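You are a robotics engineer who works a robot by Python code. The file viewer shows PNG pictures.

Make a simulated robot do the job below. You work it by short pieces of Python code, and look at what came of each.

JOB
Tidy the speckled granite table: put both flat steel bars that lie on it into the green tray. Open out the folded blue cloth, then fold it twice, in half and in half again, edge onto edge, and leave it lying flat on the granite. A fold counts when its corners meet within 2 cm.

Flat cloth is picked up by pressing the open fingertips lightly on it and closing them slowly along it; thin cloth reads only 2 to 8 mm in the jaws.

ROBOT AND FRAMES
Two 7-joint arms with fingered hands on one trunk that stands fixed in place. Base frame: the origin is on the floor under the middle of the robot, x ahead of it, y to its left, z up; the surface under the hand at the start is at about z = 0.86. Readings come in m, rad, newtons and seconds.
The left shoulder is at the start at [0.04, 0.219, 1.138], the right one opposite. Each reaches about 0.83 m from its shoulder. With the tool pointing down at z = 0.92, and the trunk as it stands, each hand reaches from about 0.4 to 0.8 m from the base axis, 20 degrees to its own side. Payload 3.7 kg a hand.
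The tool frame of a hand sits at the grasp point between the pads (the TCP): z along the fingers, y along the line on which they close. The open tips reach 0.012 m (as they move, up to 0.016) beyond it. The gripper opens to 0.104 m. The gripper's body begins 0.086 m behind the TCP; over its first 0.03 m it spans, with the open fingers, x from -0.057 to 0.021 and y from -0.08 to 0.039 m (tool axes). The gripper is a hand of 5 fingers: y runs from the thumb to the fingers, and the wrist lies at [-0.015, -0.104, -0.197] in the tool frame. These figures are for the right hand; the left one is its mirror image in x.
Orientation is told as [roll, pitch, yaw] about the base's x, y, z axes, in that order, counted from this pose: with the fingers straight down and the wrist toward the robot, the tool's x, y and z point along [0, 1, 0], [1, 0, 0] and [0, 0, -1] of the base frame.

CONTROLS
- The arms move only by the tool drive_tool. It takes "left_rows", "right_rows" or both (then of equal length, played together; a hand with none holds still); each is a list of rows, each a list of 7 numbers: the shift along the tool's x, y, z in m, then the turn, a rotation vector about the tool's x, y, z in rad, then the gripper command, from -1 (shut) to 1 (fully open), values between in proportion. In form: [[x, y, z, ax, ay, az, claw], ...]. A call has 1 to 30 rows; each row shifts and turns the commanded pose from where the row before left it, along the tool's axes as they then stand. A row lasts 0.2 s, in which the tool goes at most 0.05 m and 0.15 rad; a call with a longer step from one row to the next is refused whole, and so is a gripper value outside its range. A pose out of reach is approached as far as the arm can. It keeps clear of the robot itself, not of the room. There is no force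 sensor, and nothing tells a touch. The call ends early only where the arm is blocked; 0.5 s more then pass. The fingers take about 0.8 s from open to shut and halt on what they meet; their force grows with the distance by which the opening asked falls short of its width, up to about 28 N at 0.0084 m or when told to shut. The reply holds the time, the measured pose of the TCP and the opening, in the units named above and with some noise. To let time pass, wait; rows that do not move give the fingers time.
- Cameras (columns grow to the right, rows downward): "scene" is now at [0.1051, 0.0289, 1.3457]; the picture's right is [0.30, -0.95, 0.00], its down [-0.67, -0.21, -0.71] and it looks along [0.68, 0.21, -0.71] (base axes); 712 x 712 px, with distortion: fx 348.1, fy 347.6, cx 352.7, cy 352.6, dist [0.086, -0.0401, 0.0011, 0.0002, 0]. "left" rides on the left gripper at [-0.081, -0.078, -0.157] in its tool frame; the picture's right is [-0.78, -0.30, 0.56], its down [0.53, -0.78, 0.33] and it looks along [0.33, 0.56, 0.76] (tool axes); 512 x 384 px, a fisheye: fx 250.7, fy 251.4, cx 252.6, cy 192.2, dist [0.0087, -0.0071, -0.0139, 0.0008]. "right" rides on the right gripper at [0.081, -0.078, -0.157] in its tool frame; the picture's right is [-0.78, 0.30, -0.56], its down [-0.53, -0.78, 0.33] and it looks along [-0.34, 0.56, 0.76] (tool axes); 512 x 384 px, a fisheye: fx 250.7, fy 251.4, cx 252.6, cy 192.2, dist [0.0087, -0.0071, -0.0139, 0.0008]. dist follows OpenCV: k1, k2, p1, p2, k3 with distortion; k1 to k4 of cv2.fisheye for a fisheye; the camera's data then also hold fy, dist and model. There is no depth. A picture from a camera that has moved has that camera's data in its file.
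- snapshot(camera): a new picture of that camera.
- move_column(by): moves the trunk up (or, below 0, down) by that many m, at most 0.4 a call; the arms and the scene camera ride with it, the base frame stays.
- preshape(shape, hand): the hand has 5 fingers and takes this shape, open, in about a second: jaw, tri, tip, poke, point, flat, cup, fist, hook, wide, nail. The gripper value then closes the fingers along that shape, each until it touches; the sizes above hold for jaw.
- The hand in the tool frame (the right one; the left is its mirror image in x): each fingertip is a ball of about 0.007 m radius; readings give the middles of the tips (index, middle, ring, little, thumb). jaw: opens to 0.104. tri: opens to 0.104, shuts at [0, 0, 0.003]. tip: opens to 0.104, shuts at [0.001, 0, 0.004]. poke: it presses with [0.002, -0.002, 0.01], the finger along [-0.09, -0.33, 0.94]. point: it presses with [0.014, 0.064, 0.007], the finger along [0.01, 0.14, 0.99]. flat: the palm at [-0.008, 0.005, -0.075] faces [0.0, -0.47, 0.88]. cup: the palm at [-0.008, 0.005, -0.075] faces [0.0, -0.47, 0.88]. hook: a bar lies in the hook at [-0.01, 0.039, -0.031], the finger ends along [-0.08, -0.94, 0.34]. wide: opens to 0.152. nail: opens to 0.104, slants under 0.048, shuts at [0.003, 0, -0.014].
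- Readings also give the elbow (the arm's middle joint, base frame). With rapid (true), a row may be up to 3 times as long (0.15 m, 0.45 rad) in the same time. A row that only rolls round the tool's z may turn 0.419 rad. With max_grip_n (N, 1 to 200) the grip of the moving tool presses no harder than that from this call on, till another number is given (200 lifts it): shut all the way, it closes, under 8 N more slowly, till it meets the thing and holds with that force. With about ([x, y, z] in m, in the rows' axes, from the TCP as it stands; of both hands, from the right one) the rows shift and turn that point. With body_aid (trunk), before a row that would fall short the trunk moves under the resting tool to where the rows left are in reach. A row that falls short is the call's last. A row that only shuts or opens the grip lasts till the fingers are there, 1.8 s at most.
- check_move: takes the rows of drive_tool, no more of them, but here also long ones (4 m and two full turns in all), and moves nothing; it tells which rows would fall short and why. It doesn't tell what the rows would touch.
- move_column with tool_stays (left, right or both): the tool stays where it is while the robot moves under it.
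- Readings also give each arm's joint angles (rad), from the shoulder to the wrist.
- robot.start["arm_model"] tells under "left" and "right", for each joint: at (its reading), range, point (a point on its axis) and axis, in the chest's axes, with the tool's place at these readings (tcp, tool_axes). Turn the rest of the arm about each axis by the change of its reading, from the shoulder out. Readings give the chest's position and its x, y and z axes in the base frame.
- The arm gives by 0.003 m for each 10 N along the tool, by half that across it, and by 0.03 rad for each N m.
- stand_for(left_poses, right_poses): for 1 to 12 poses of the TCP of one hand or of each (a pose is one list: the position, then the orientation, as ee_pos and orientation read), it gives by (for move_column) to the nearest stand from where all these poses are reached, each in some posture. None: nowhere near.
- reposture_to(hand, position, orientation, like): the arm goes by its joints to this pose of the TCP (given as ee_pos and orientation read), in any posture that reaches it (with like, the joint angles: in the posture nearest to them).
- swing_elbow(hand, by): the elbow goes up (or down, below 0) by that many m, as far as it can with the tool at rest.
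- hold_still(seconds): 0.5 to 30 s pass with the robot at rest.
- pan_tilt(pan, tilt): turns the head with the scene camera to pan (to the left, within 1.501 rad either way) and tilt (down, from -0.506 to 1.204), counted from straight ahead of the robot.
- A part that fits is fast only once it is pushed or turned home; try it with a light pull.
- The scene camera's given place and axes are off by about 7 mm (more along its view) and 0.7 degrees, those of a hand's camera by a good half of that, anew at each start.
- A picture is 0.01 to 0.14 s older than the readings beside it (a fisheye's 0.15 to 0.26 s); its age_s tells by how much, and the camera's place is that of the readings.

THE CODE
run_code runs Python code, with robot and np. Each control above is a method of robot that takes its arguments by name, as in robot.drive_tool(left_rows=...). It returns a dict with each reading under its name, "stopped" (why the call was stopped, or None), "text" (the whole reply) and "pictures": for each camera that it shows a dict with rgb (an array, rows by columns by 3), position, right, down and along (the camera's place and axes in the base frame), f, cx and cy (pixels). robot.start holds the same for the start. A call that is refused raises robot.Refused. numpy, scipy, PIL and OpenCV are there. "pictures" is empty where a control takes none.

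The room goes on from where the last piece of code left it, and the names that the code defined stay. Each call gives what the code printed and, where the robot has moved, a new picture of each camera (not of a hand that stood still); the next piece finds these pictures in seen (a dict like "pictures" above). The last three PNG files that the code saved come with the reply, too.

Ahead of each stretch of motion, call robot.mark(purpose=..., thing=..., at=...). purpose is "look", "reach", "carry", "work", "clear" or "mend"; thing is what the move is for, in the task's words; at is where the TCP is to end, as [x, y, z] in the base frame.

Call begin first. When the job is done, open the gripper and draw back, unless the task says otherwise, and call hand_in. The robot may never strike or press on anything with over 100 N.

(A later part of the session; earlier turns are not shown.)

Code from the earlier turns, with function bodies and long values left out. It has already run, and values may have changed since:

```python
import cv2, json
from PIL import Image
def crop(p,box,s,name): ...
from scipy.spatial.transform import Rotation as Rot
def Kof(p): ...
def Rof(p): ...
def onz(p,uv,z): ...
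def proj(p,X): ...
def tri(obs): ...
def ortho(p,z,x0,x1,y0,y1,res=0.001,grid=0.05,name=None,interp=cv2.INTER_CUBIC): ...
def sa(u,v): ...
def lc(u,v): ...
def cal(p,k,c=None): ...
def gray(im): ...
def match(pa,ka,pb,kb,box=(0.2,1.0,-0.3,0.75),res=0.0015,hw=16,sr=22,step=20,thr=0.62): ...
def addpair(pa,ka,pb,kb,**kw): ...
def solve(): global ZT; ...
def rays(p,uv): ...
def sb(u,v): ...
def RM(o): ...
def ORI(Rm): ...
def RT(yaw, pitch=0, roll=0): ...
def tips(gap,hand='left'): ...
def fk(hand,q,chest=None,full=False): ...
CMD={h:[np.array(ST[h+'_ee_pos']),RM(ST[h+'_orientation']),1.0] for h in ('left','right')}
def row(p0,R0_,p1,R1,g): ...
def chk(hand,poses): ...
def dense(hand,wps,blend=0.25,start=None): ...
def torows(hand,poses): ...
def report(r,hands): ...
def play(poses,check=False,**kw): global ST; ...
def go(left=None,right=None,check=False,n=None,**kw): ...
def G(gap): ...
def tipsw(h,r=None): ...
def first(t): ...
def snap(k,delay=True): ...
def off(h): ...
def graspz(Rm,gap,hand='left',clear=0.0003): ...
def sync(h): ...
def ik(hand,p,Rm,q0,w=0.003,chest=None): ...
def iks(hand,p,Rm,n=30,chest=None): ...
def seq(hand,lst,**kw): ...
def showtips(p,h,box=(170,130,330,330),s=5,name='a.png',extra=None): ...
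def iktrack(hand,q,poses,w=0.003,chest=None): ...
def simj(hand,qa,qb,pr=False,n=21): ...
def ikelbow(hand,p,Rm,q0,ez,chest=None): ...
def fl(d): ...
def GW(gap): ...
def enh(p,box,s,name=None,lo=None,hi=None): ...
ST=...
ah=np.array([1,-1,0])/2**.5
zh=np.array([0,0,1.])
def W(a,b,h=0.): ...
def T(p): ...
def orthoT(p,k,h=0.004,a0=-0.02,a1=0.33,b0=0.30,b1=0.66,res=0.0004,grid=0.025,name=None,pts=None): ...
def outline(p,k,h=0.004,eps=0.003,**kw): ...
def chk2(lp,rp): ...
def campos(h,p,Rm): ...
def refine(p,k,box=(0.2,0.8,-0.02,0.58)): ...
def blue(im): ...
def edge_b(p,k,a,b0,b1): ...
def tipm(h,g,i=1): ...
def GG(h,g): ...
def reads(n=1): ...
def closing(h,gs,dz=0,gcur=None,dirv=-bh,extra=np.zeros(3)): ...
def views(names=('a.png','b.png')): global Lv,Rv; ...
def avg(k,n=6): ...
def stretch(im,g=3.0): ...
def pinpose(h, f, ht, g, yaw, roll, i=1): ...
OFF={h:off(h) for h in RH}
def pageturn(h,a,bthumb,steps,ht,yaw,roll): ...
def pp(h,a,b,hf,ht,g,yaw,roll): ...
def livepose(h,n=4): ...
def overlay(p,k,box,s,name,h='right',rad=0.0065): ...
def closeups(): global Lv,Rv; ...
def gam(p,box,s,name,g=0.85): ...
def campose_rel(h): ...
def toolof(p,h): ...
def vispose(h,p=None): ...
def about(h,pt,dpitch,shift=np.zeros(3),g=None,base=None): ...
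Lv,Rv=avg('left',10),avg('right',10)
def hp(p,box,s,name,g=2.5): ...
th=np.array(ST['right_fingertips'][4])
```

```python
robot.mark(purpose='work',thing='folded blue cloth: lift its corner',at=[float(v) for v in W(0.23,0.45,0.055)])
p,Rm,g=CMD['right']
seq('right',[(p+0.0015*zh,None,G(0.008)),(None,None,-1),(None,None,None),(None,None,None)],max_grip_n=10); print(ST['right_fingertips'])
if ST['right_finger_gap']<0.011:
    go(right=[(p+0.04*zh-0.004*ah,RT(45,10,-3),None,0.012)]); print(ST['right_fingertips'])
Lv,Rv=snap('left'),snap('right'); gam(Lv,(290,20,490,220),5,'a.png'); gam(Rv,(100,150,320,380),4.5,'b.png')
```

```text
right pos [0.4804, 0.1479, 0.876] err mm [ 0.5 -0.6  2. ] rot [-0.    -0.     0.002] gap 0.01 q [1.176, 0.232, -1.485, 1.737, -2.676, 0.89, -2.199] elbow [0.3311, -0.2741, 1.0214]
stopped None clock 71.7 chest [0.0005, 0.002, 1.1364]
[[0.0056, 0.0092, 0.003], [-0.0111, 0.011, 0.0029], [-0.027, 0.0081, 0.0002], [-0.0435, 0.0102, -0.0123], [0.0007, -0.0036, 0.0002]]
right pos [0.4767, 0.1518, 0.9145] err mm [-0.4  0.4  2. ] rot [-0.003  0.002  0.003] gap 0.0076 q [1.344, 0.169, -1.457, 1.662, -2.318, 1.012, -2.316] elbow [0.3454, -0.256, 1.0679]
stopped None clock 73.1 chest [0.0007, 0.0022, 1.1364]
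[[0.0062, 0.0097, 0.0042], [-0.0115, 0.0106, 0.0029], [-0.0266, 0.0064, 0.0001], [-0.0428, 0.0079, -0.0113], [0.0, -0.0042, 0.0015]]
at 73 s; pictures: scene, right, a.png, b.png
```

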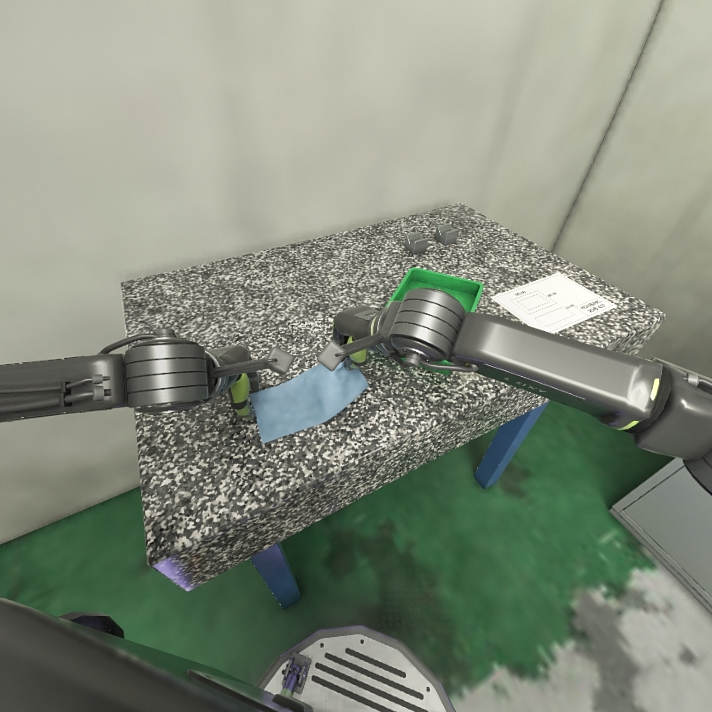

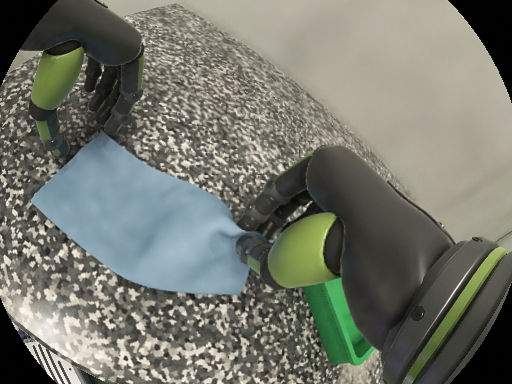

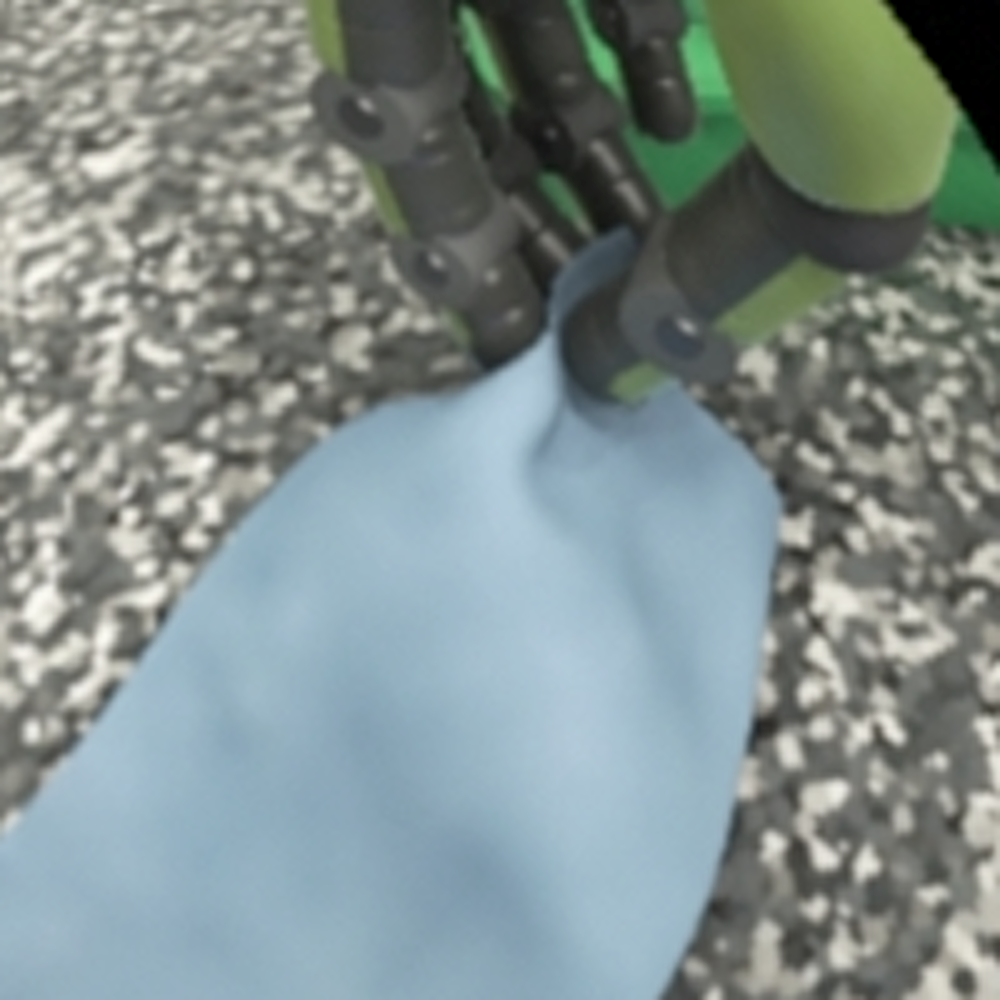

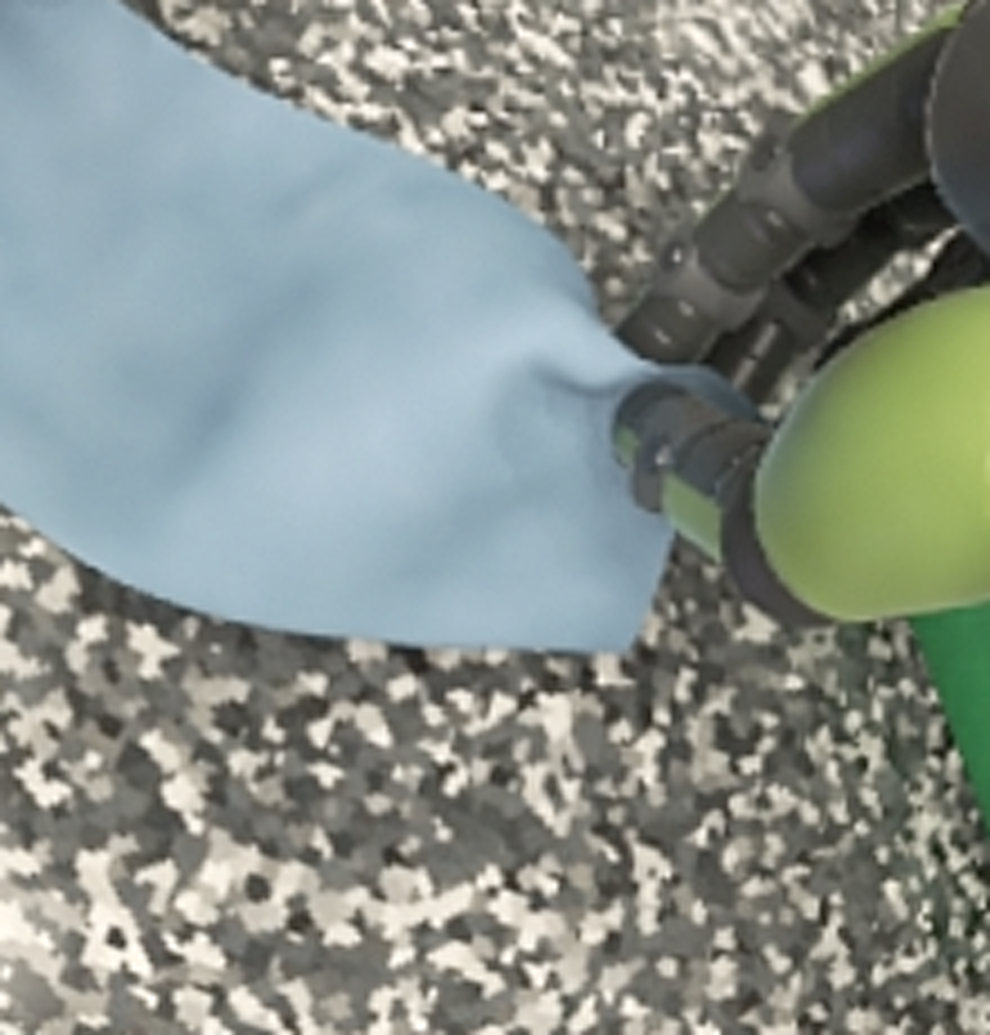

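```python
robot.mark(purpose='work',thing='folded blue cloth: lift its corner',at=[float(v) for v in W(0.215,0.455,0.13)])
go(right=[(W(0.215,0.455,0.13)-OFF['right'],RT(45,5,-4),None,0.02)]); print(ST['right_fingertips'])
Lv,Rv,Sv=snap('left'),snap('right'),snap('scene'); gam(Lv,(230,0,512,330),3.3,'a.png'); gam(Rv,(20,150,320,380),3.6,'b.png'); gam(Sv,(220,290,400,460),6,'c.png')
```

```text
right pos [0.4725, 0.1712, 0.9893] err mm [-1.1  2.   1.3] rot [ 0.007 -0.001  0.001] gap 0.0048 q [1.506, 0.073, -1.37, 1.557, -2.07, 1.152, -2.384] elbow [0.3584, -0.2238, 1.1194]
stopped None clock 74.8 chest [0.0007, 0.0024, 1.1364]
[[0.0063, 0.0086, 0.0041], [-0.0106, 0.0091, 0.0027], [-0.0264, 0.0045, 0.0005], [-0.0432, 0.0071, -0.012], [0.0, -0.0042, 0.0015]]
at 75 s; pictures: scene, right, a.png, b.png, c.png
```

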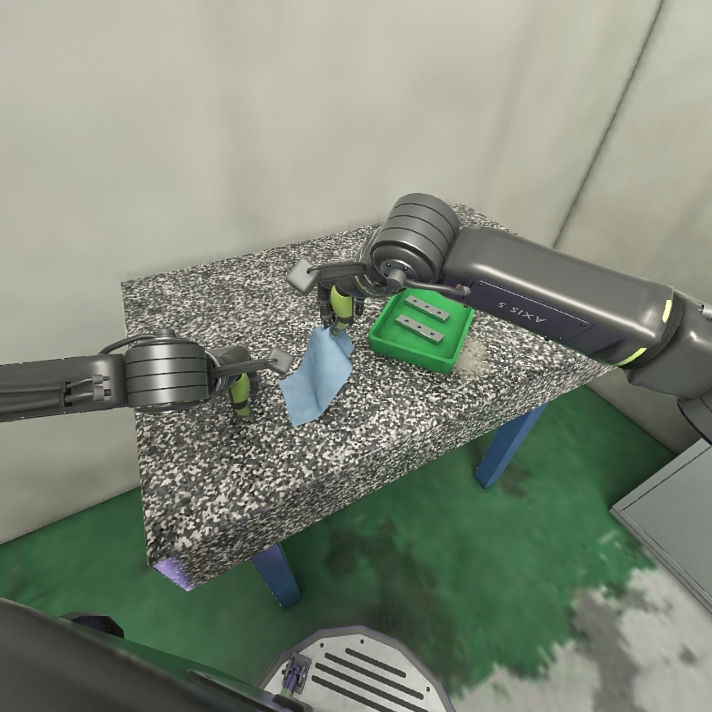

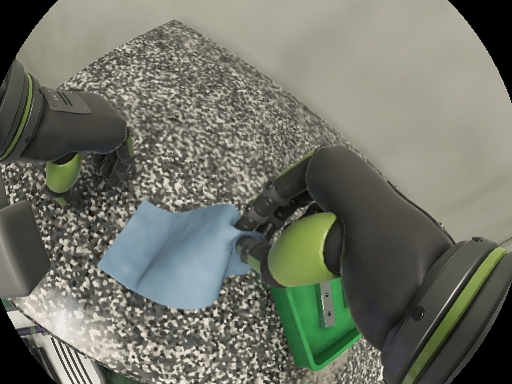

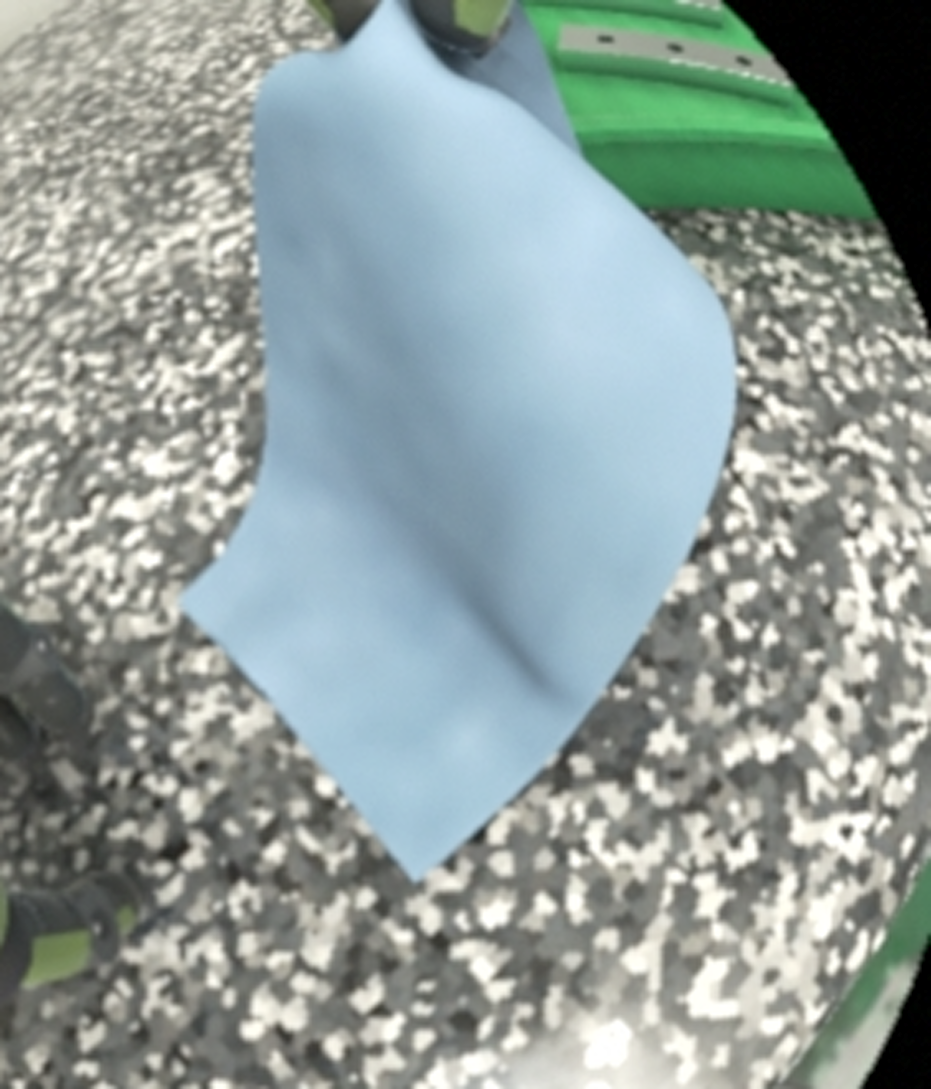

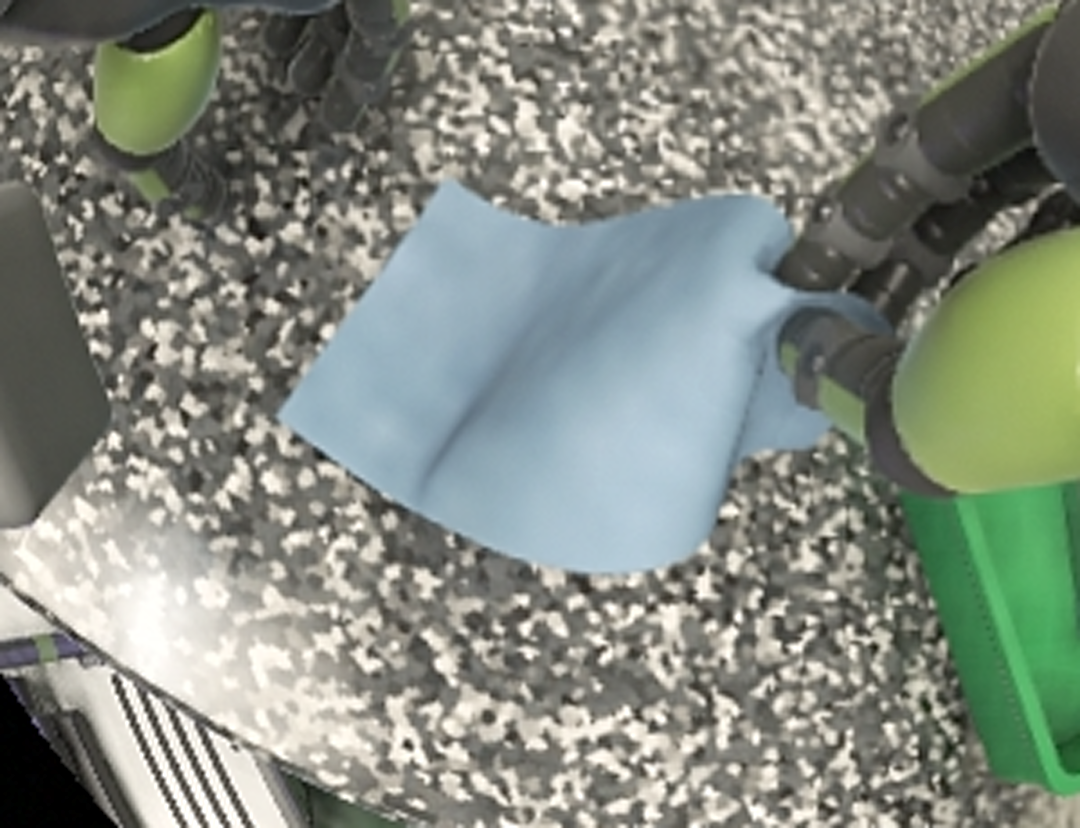

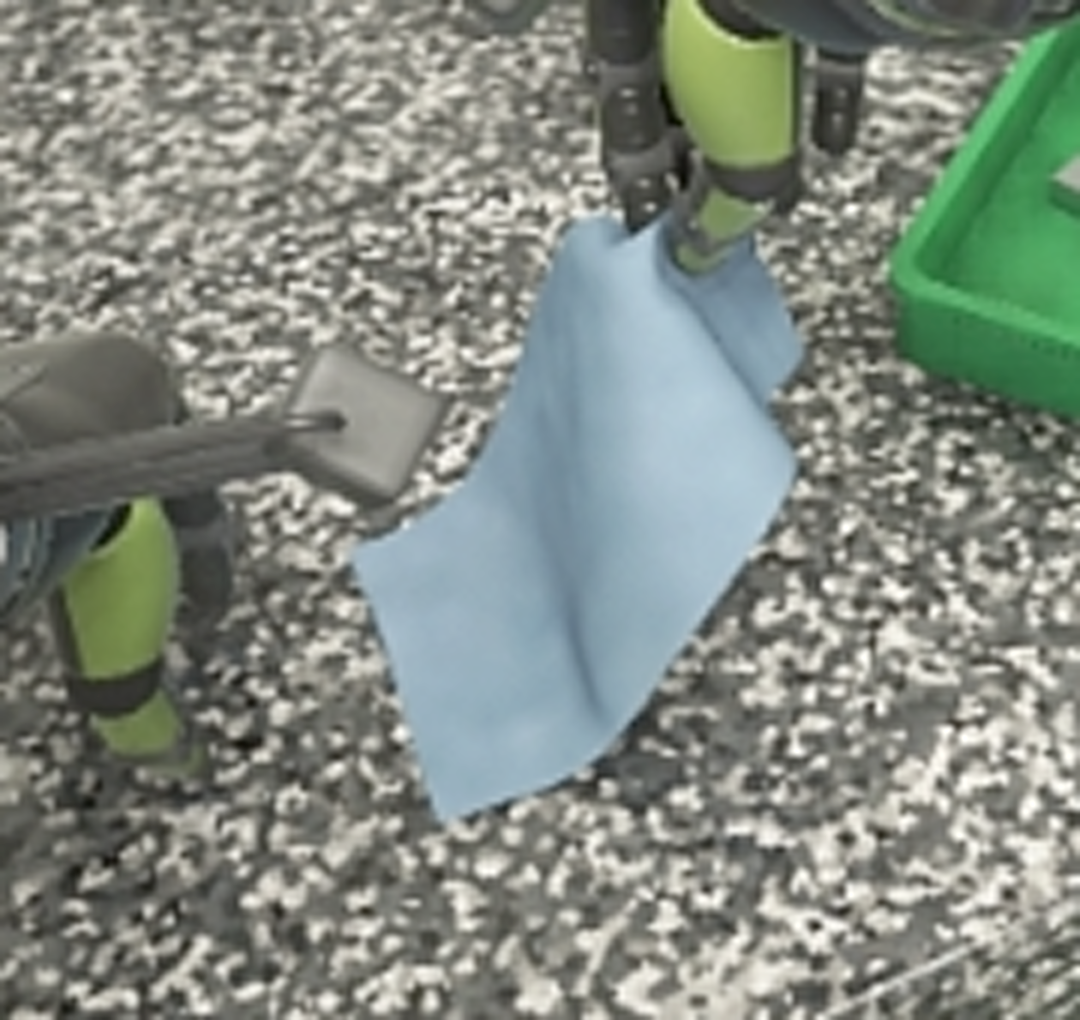

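```python
robot.mark(purpose='work',thing='folded blue cloth: let it hang',at=[float(v) for v in W(0.195,0.47,0.225)])
go(right=[(W(0.195,0.47,0.225)-OFF['right'],RT(45,5,-4),None,0.025)]); print(ST['right_fingertips'])
Lv,Rv,Sv=snap('left'),snap('right'),snap('scene'); gam(Lv,(200,0,512,300),3.3,'a.png'); gam(Rv,(100,150,320,340),5,'b.png'); gam(Sv,(230,240,400,430),5.5,'c.png')
```

```text
right pos [0.4688, 0.1953, 1.0855] err mm [-1.2  1.4  2.5] rot [ 0.007 -0.001  0.001] gap 0.0048 q [1.724, -0.024, -1.304, 1.403, -1.869, 1.23, -2.429] elbow [0.3494, -0.1922, 1.1847]
stopped None clock 76.4 chest [0.0015, 0.0029, 1.1323]
[[0.0063, 0.0086, 0.0041], [-0.0106, 0.0091, 0.0027], [-0.0264, 0.0045, 0.0005], [-0.0423, 0.006, -0.0116], [0.0, -0.0042, 0.0015]]
at 77 s; pictures: scene, right, a.png, b.png, c.png
```

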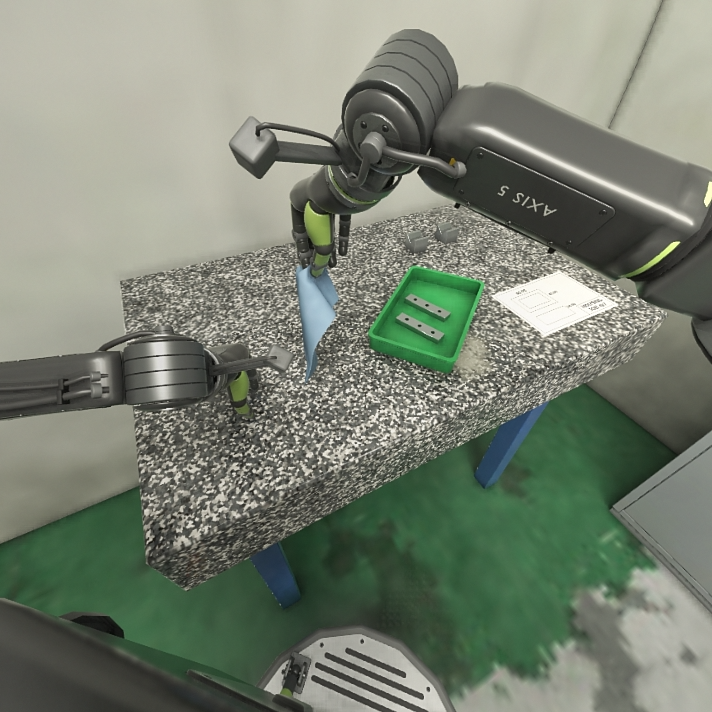

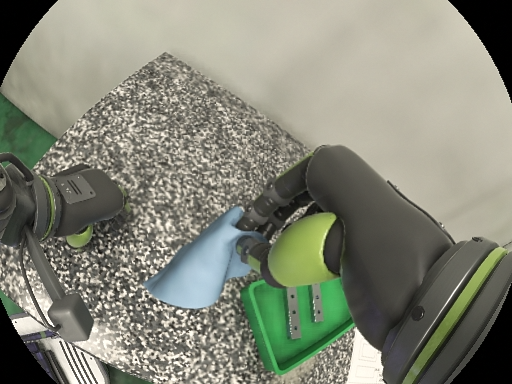

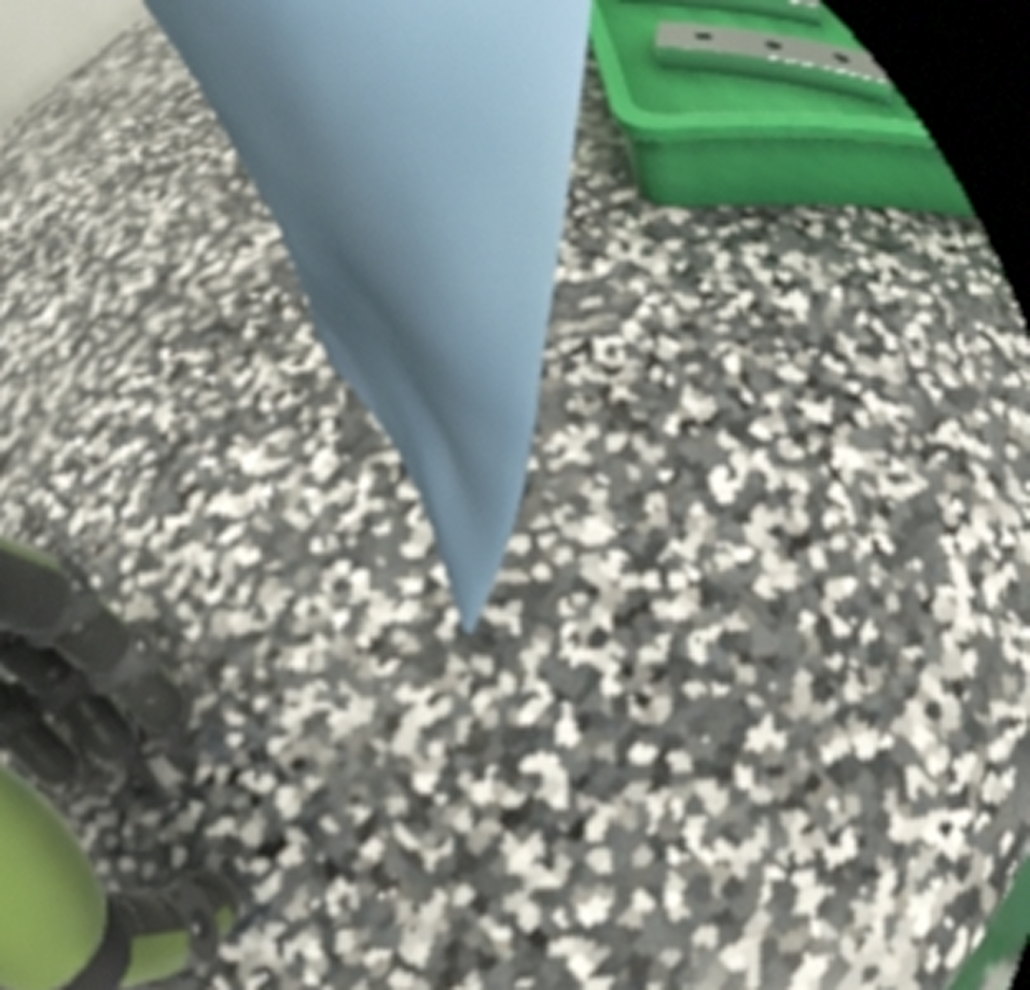

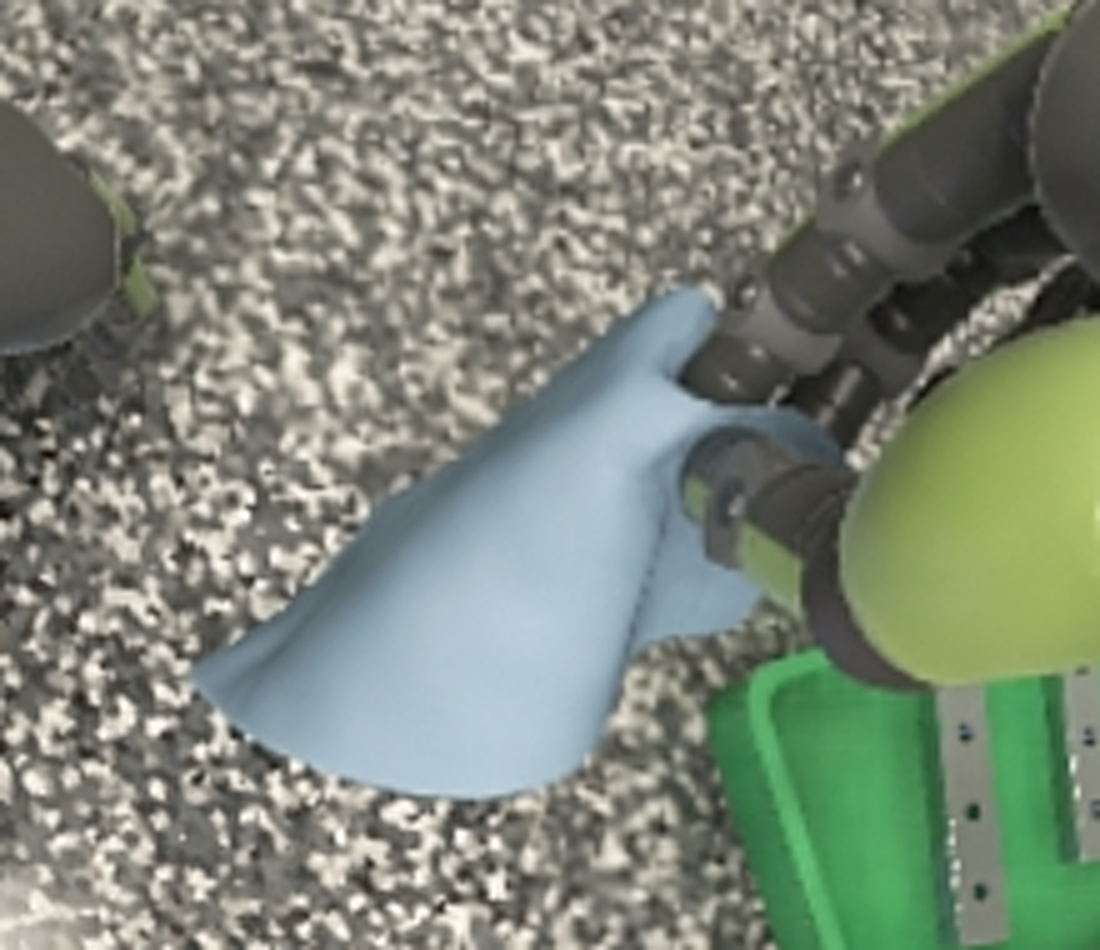

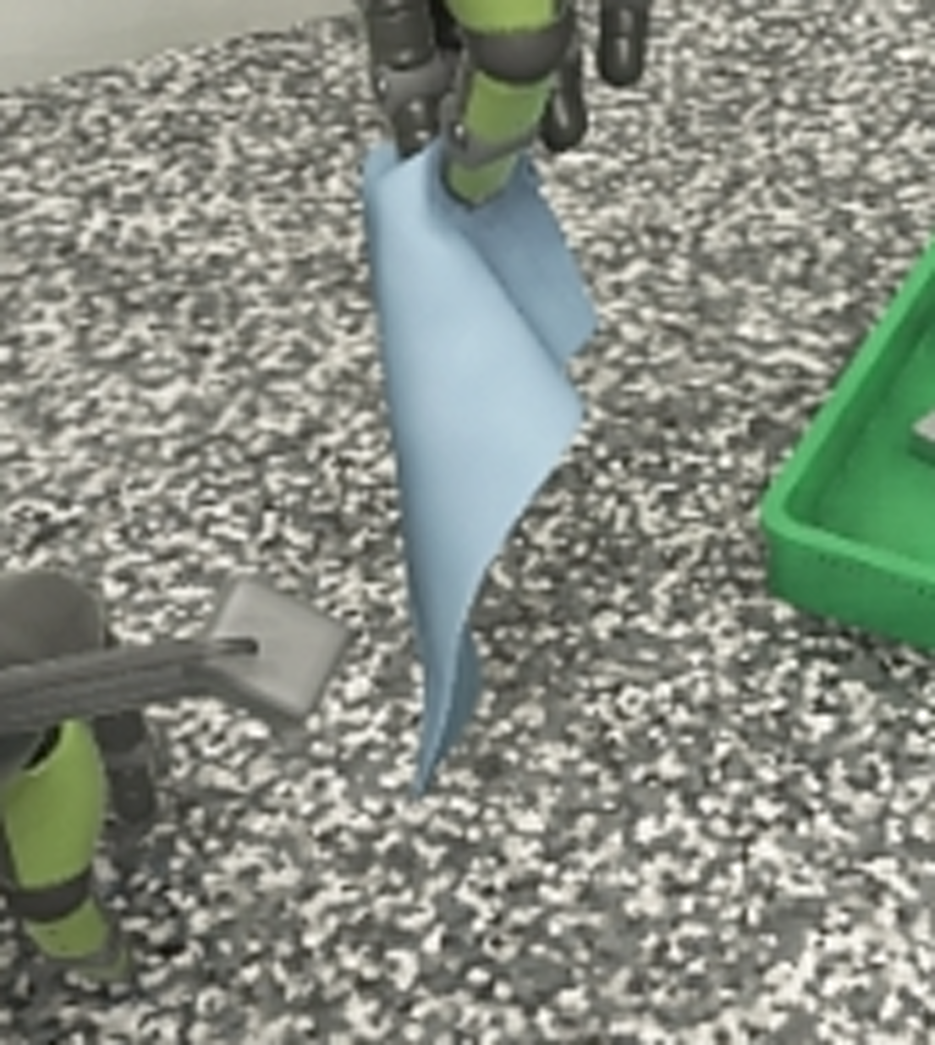

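```python
Lv,Rv,Sv=avg('left'),avg('right'),avg('scene',10)
Lc,Rc,Sc=cal(Lv,'left'),cal(Rv,'right'),cal(Sv,'scene')
X,e=tri([(Lc,np.array([342.2,192.4])),(Rc,np.array([138.4,284.2])),(Sc,np.array([305.8,384.5]))]); print('tip',T(X),e)
X,e=tri([(Lc,np.array([296.2,98.3])),(Rc,np.array([177,250.]))]); print('FL?',T(X),e,proj(Sc,X))
X,e=tri([(Lc,np.array([296.2,98.3])),(Sc,np.array([317,363.]))]); print('FL? scene',T(X),e,proj(Rc,X))
for c in (Lc,Rc,Sc): print(T(c['position']))
gam(Sv,(290,325,335,392),15,'a.png'); gam(Lv,(270,60,380,200),7,'b.png'); gam(Rv,(130,220,210,310),11,'c.png')
```

```text
tip [0.1454 0.431  0.0521] [array([  7.7, -10.1]), array([-1.2, -0.7]), array([-3.3,  2. ])]
FL? [0.1694 0.4917 0.0707] [array([ 3.2, -1.5]), array([-1.2, -1.5])] [[301.2751 347.9448]]
FL? scene [0.1563 0.431  0.1108] [array([43.7,  1.1]), array([-11.4,  -5.5])] [[153.0193 282.0952]]
[0.1114 0.3702 0.1842]
[0.127  0.38   0.3762]
[0.0569 0.0973 0.4681]
at 79 s; pictures: a.png, b.png, c.png
```

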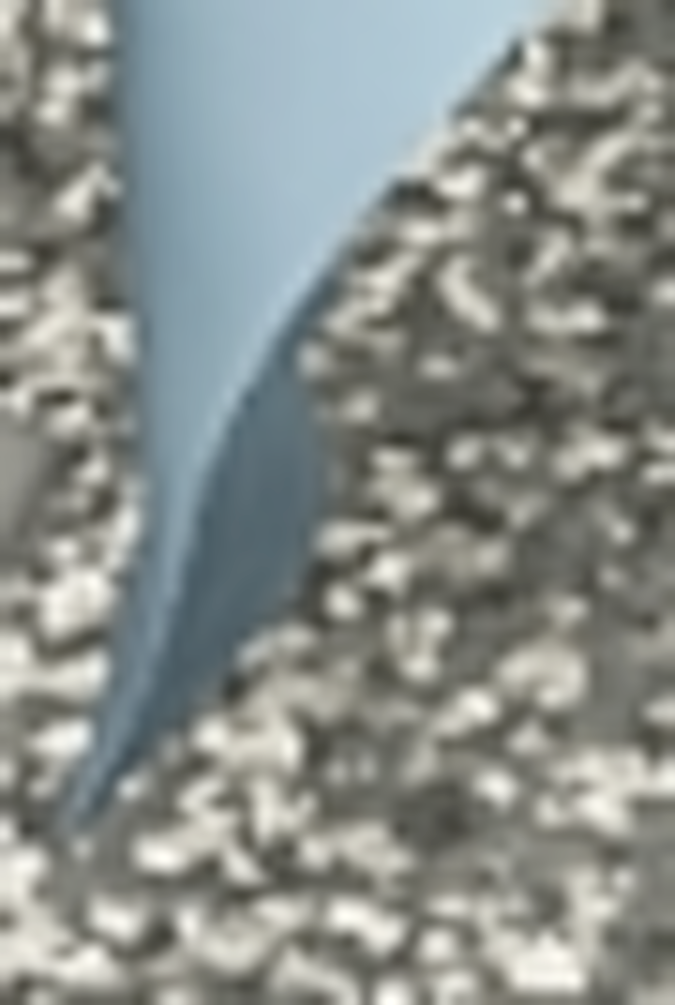

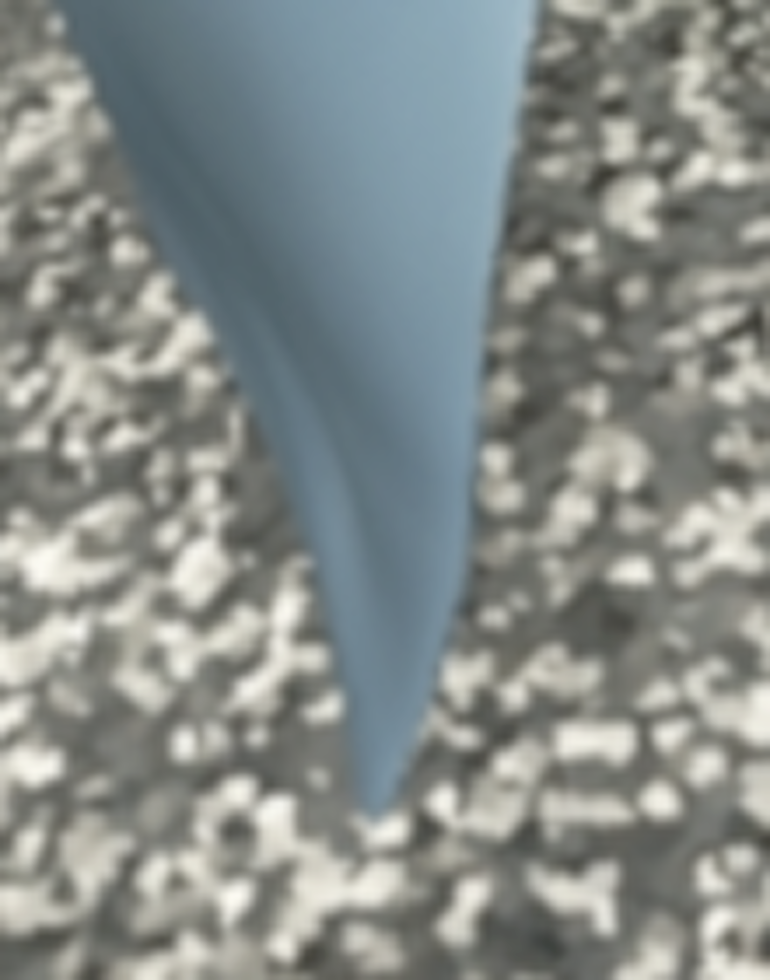

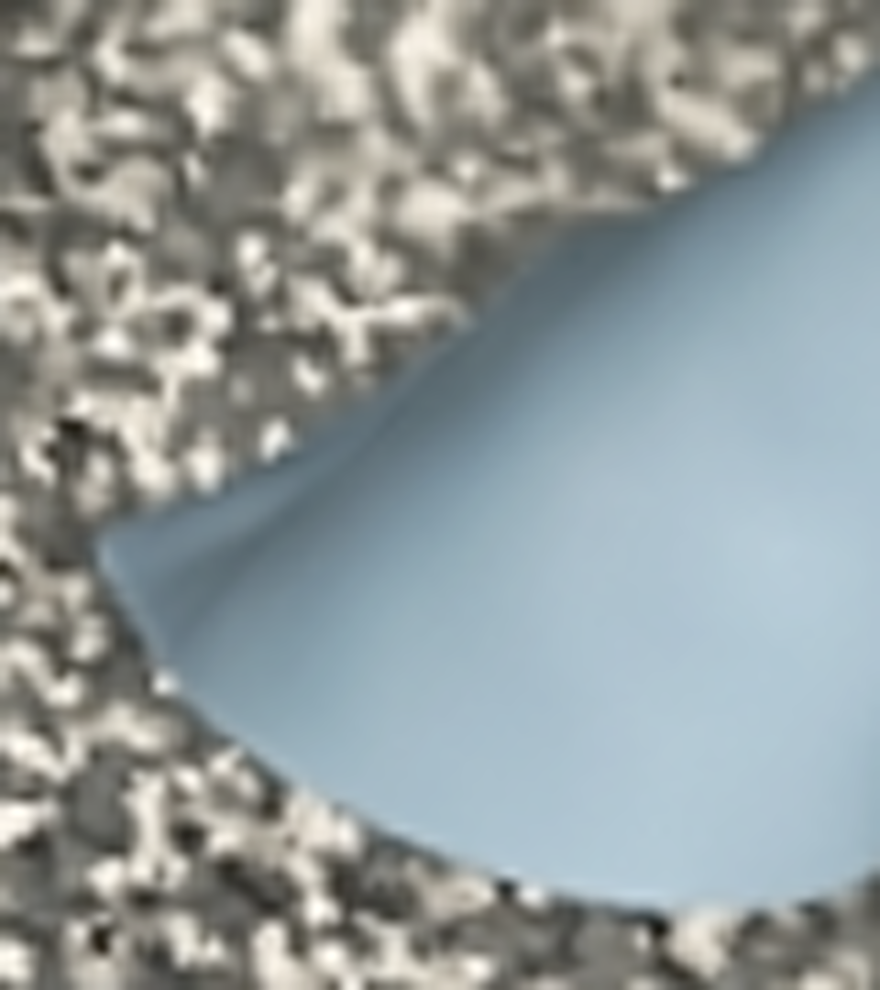

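```python
X,e=tri([(Lc,np.array([323.2,176.4])),(Rc,np.array([138.4,268.7])),(Sc,np.array([293.9,380.2]))]); print('tip',T(X),e); tip=X
def along(c,uv,anchor,d):
    r=rays(c,np.array(uv))[0]; o=c['position']-anchor; b=o@r; disc=b*b-(o@o-d*d)
    return [c['position']+r*(-b+s*np.sqrt(max(disc,0))) for s in (-1,1)]
for nm,c,uv in (('R',Rc,(181.4,240.1)),('S',Sc,(311,360))):
    for X in along(c,uv,tip,0.098): print(nm,T(X),'from pinch %.3f'%np.linalg.norm(X-np.array(ST['right_ee_pos'])),'L',proj(Lc,X),'R',proj(Rc,X),'S',proj(Sc,X))
L2_,S2_=avg('left',3),avg('scene',3); print(np.abs(L2_['rgb'].astype(int)-Lv['rgb'])[60:200,270:380].mean())
gam(L2_,(200,0,400,200),5,'a.png'); gam(S2_,(270,250,360,395),7,'b.png')
```

```text
tip [0.1386 0.4488 0.0509] [array([-1.2, -1.1]), array([-0.3,  0.1]), array([0.3, 0.4])]
R [0.161  0.4763 0.1423] from pinch 0.090 L [[250.3539  19.3176]] R [[181.4 240.1]] S [[294.6567 321.133 ]]
R [0.1797 0.5294 0.0133] from pinch 0.221 L [[302.4666 117.7576]] R [[181.4 240.1]] S [[302.1661 355.6201]]
S [0.1541 0.401  0.135 ] from pinch 0.120 L [[394.99    84.4319]] R [[143.0691 306.1629]] S [[311. 360.]]
S [0.1917 0.5182 0.0064] from pinch 0.224 L [[320.9679 118.3316]] R [[184.0661 250.9271]] S [[311. 360.]]
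5.0404112554112555
at 79 s; pictures: a.png, b.png
```

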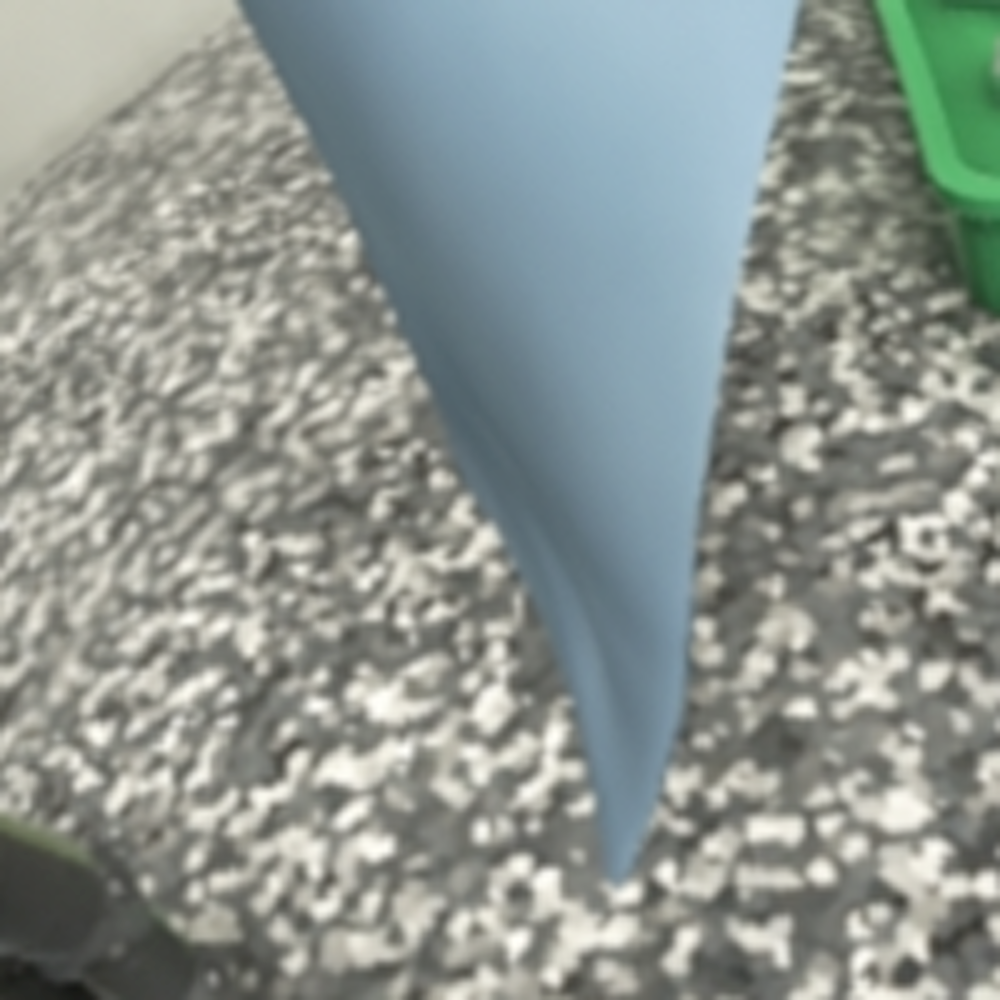

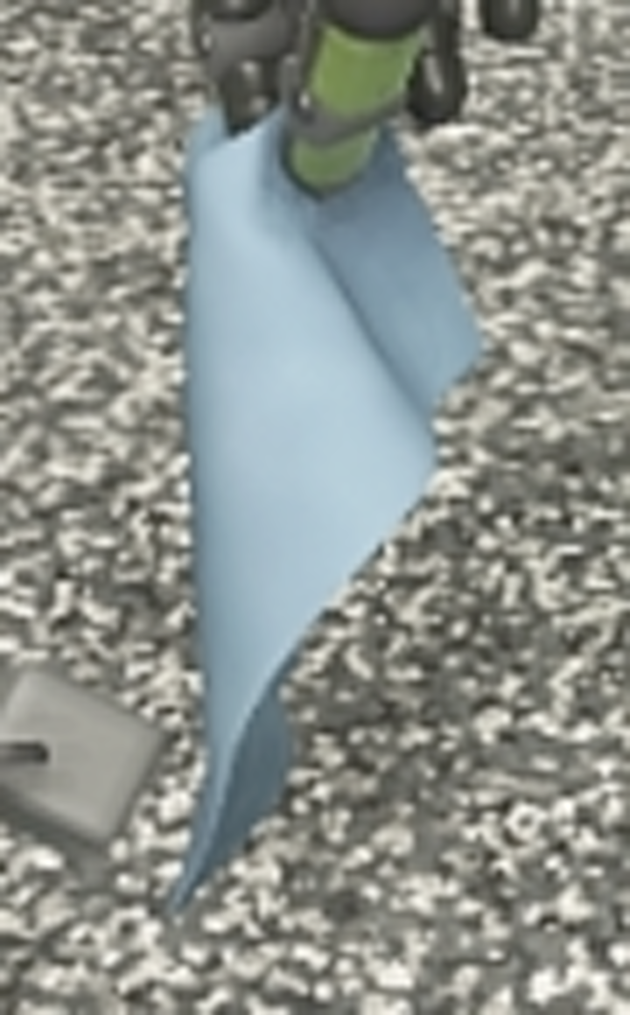

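```python
robot.mark(purpose='look',thing='folded blue cloth: its inner side',at=[float(v) for v in W(0.205,0.46,0.23)])
w=[(W(0.205,0.46,0.23)-OFF['right'],RT(-12,5,-4),None,0.025)]
t=chk('right',[(w[0][0],w[0][1])])['text']; print(first(t))
if t.startswith('every'):
    go(right=w,n=12); print(ST['right_fingertips'])
    import time; time.sleep(1.5)
    Lv,Rv,Sv=snap('left'),snap('right'),avg('scene',3); gam(Lv,(200,0,512,300),3.3,'a.png'); gam(Rv,(100,150,320,340),5,'b.png'); gam(Sv,(250,240,400,410),6.2,'c.png')
```

```text
every row is in reach
right pos [0.4693, 0.1804, 1.0895] err mm [-0.7  0.6  1.5] rot [0.003 0.001 0.003] gap 0.0048 q [2.018, -0.257, -1.585, 1.269, -1.857, 1.625, -1.41] elbow [0.3122, -0.119, 1.266]
stopped None clock 82.1 chest [0.0008, 0.0042, 1.1352]
[[0.0063, 0.0086, 0.0041], [-0.0106, 0.0091, 0.0027], [-0.0264, 0.0045, 0.0005], [-0.0423, 0.006, -0.0116], [0.0, -0.0042, 0.0015]]
at 82 s; pictures: scene, right, a.png, b.png, c.png
```

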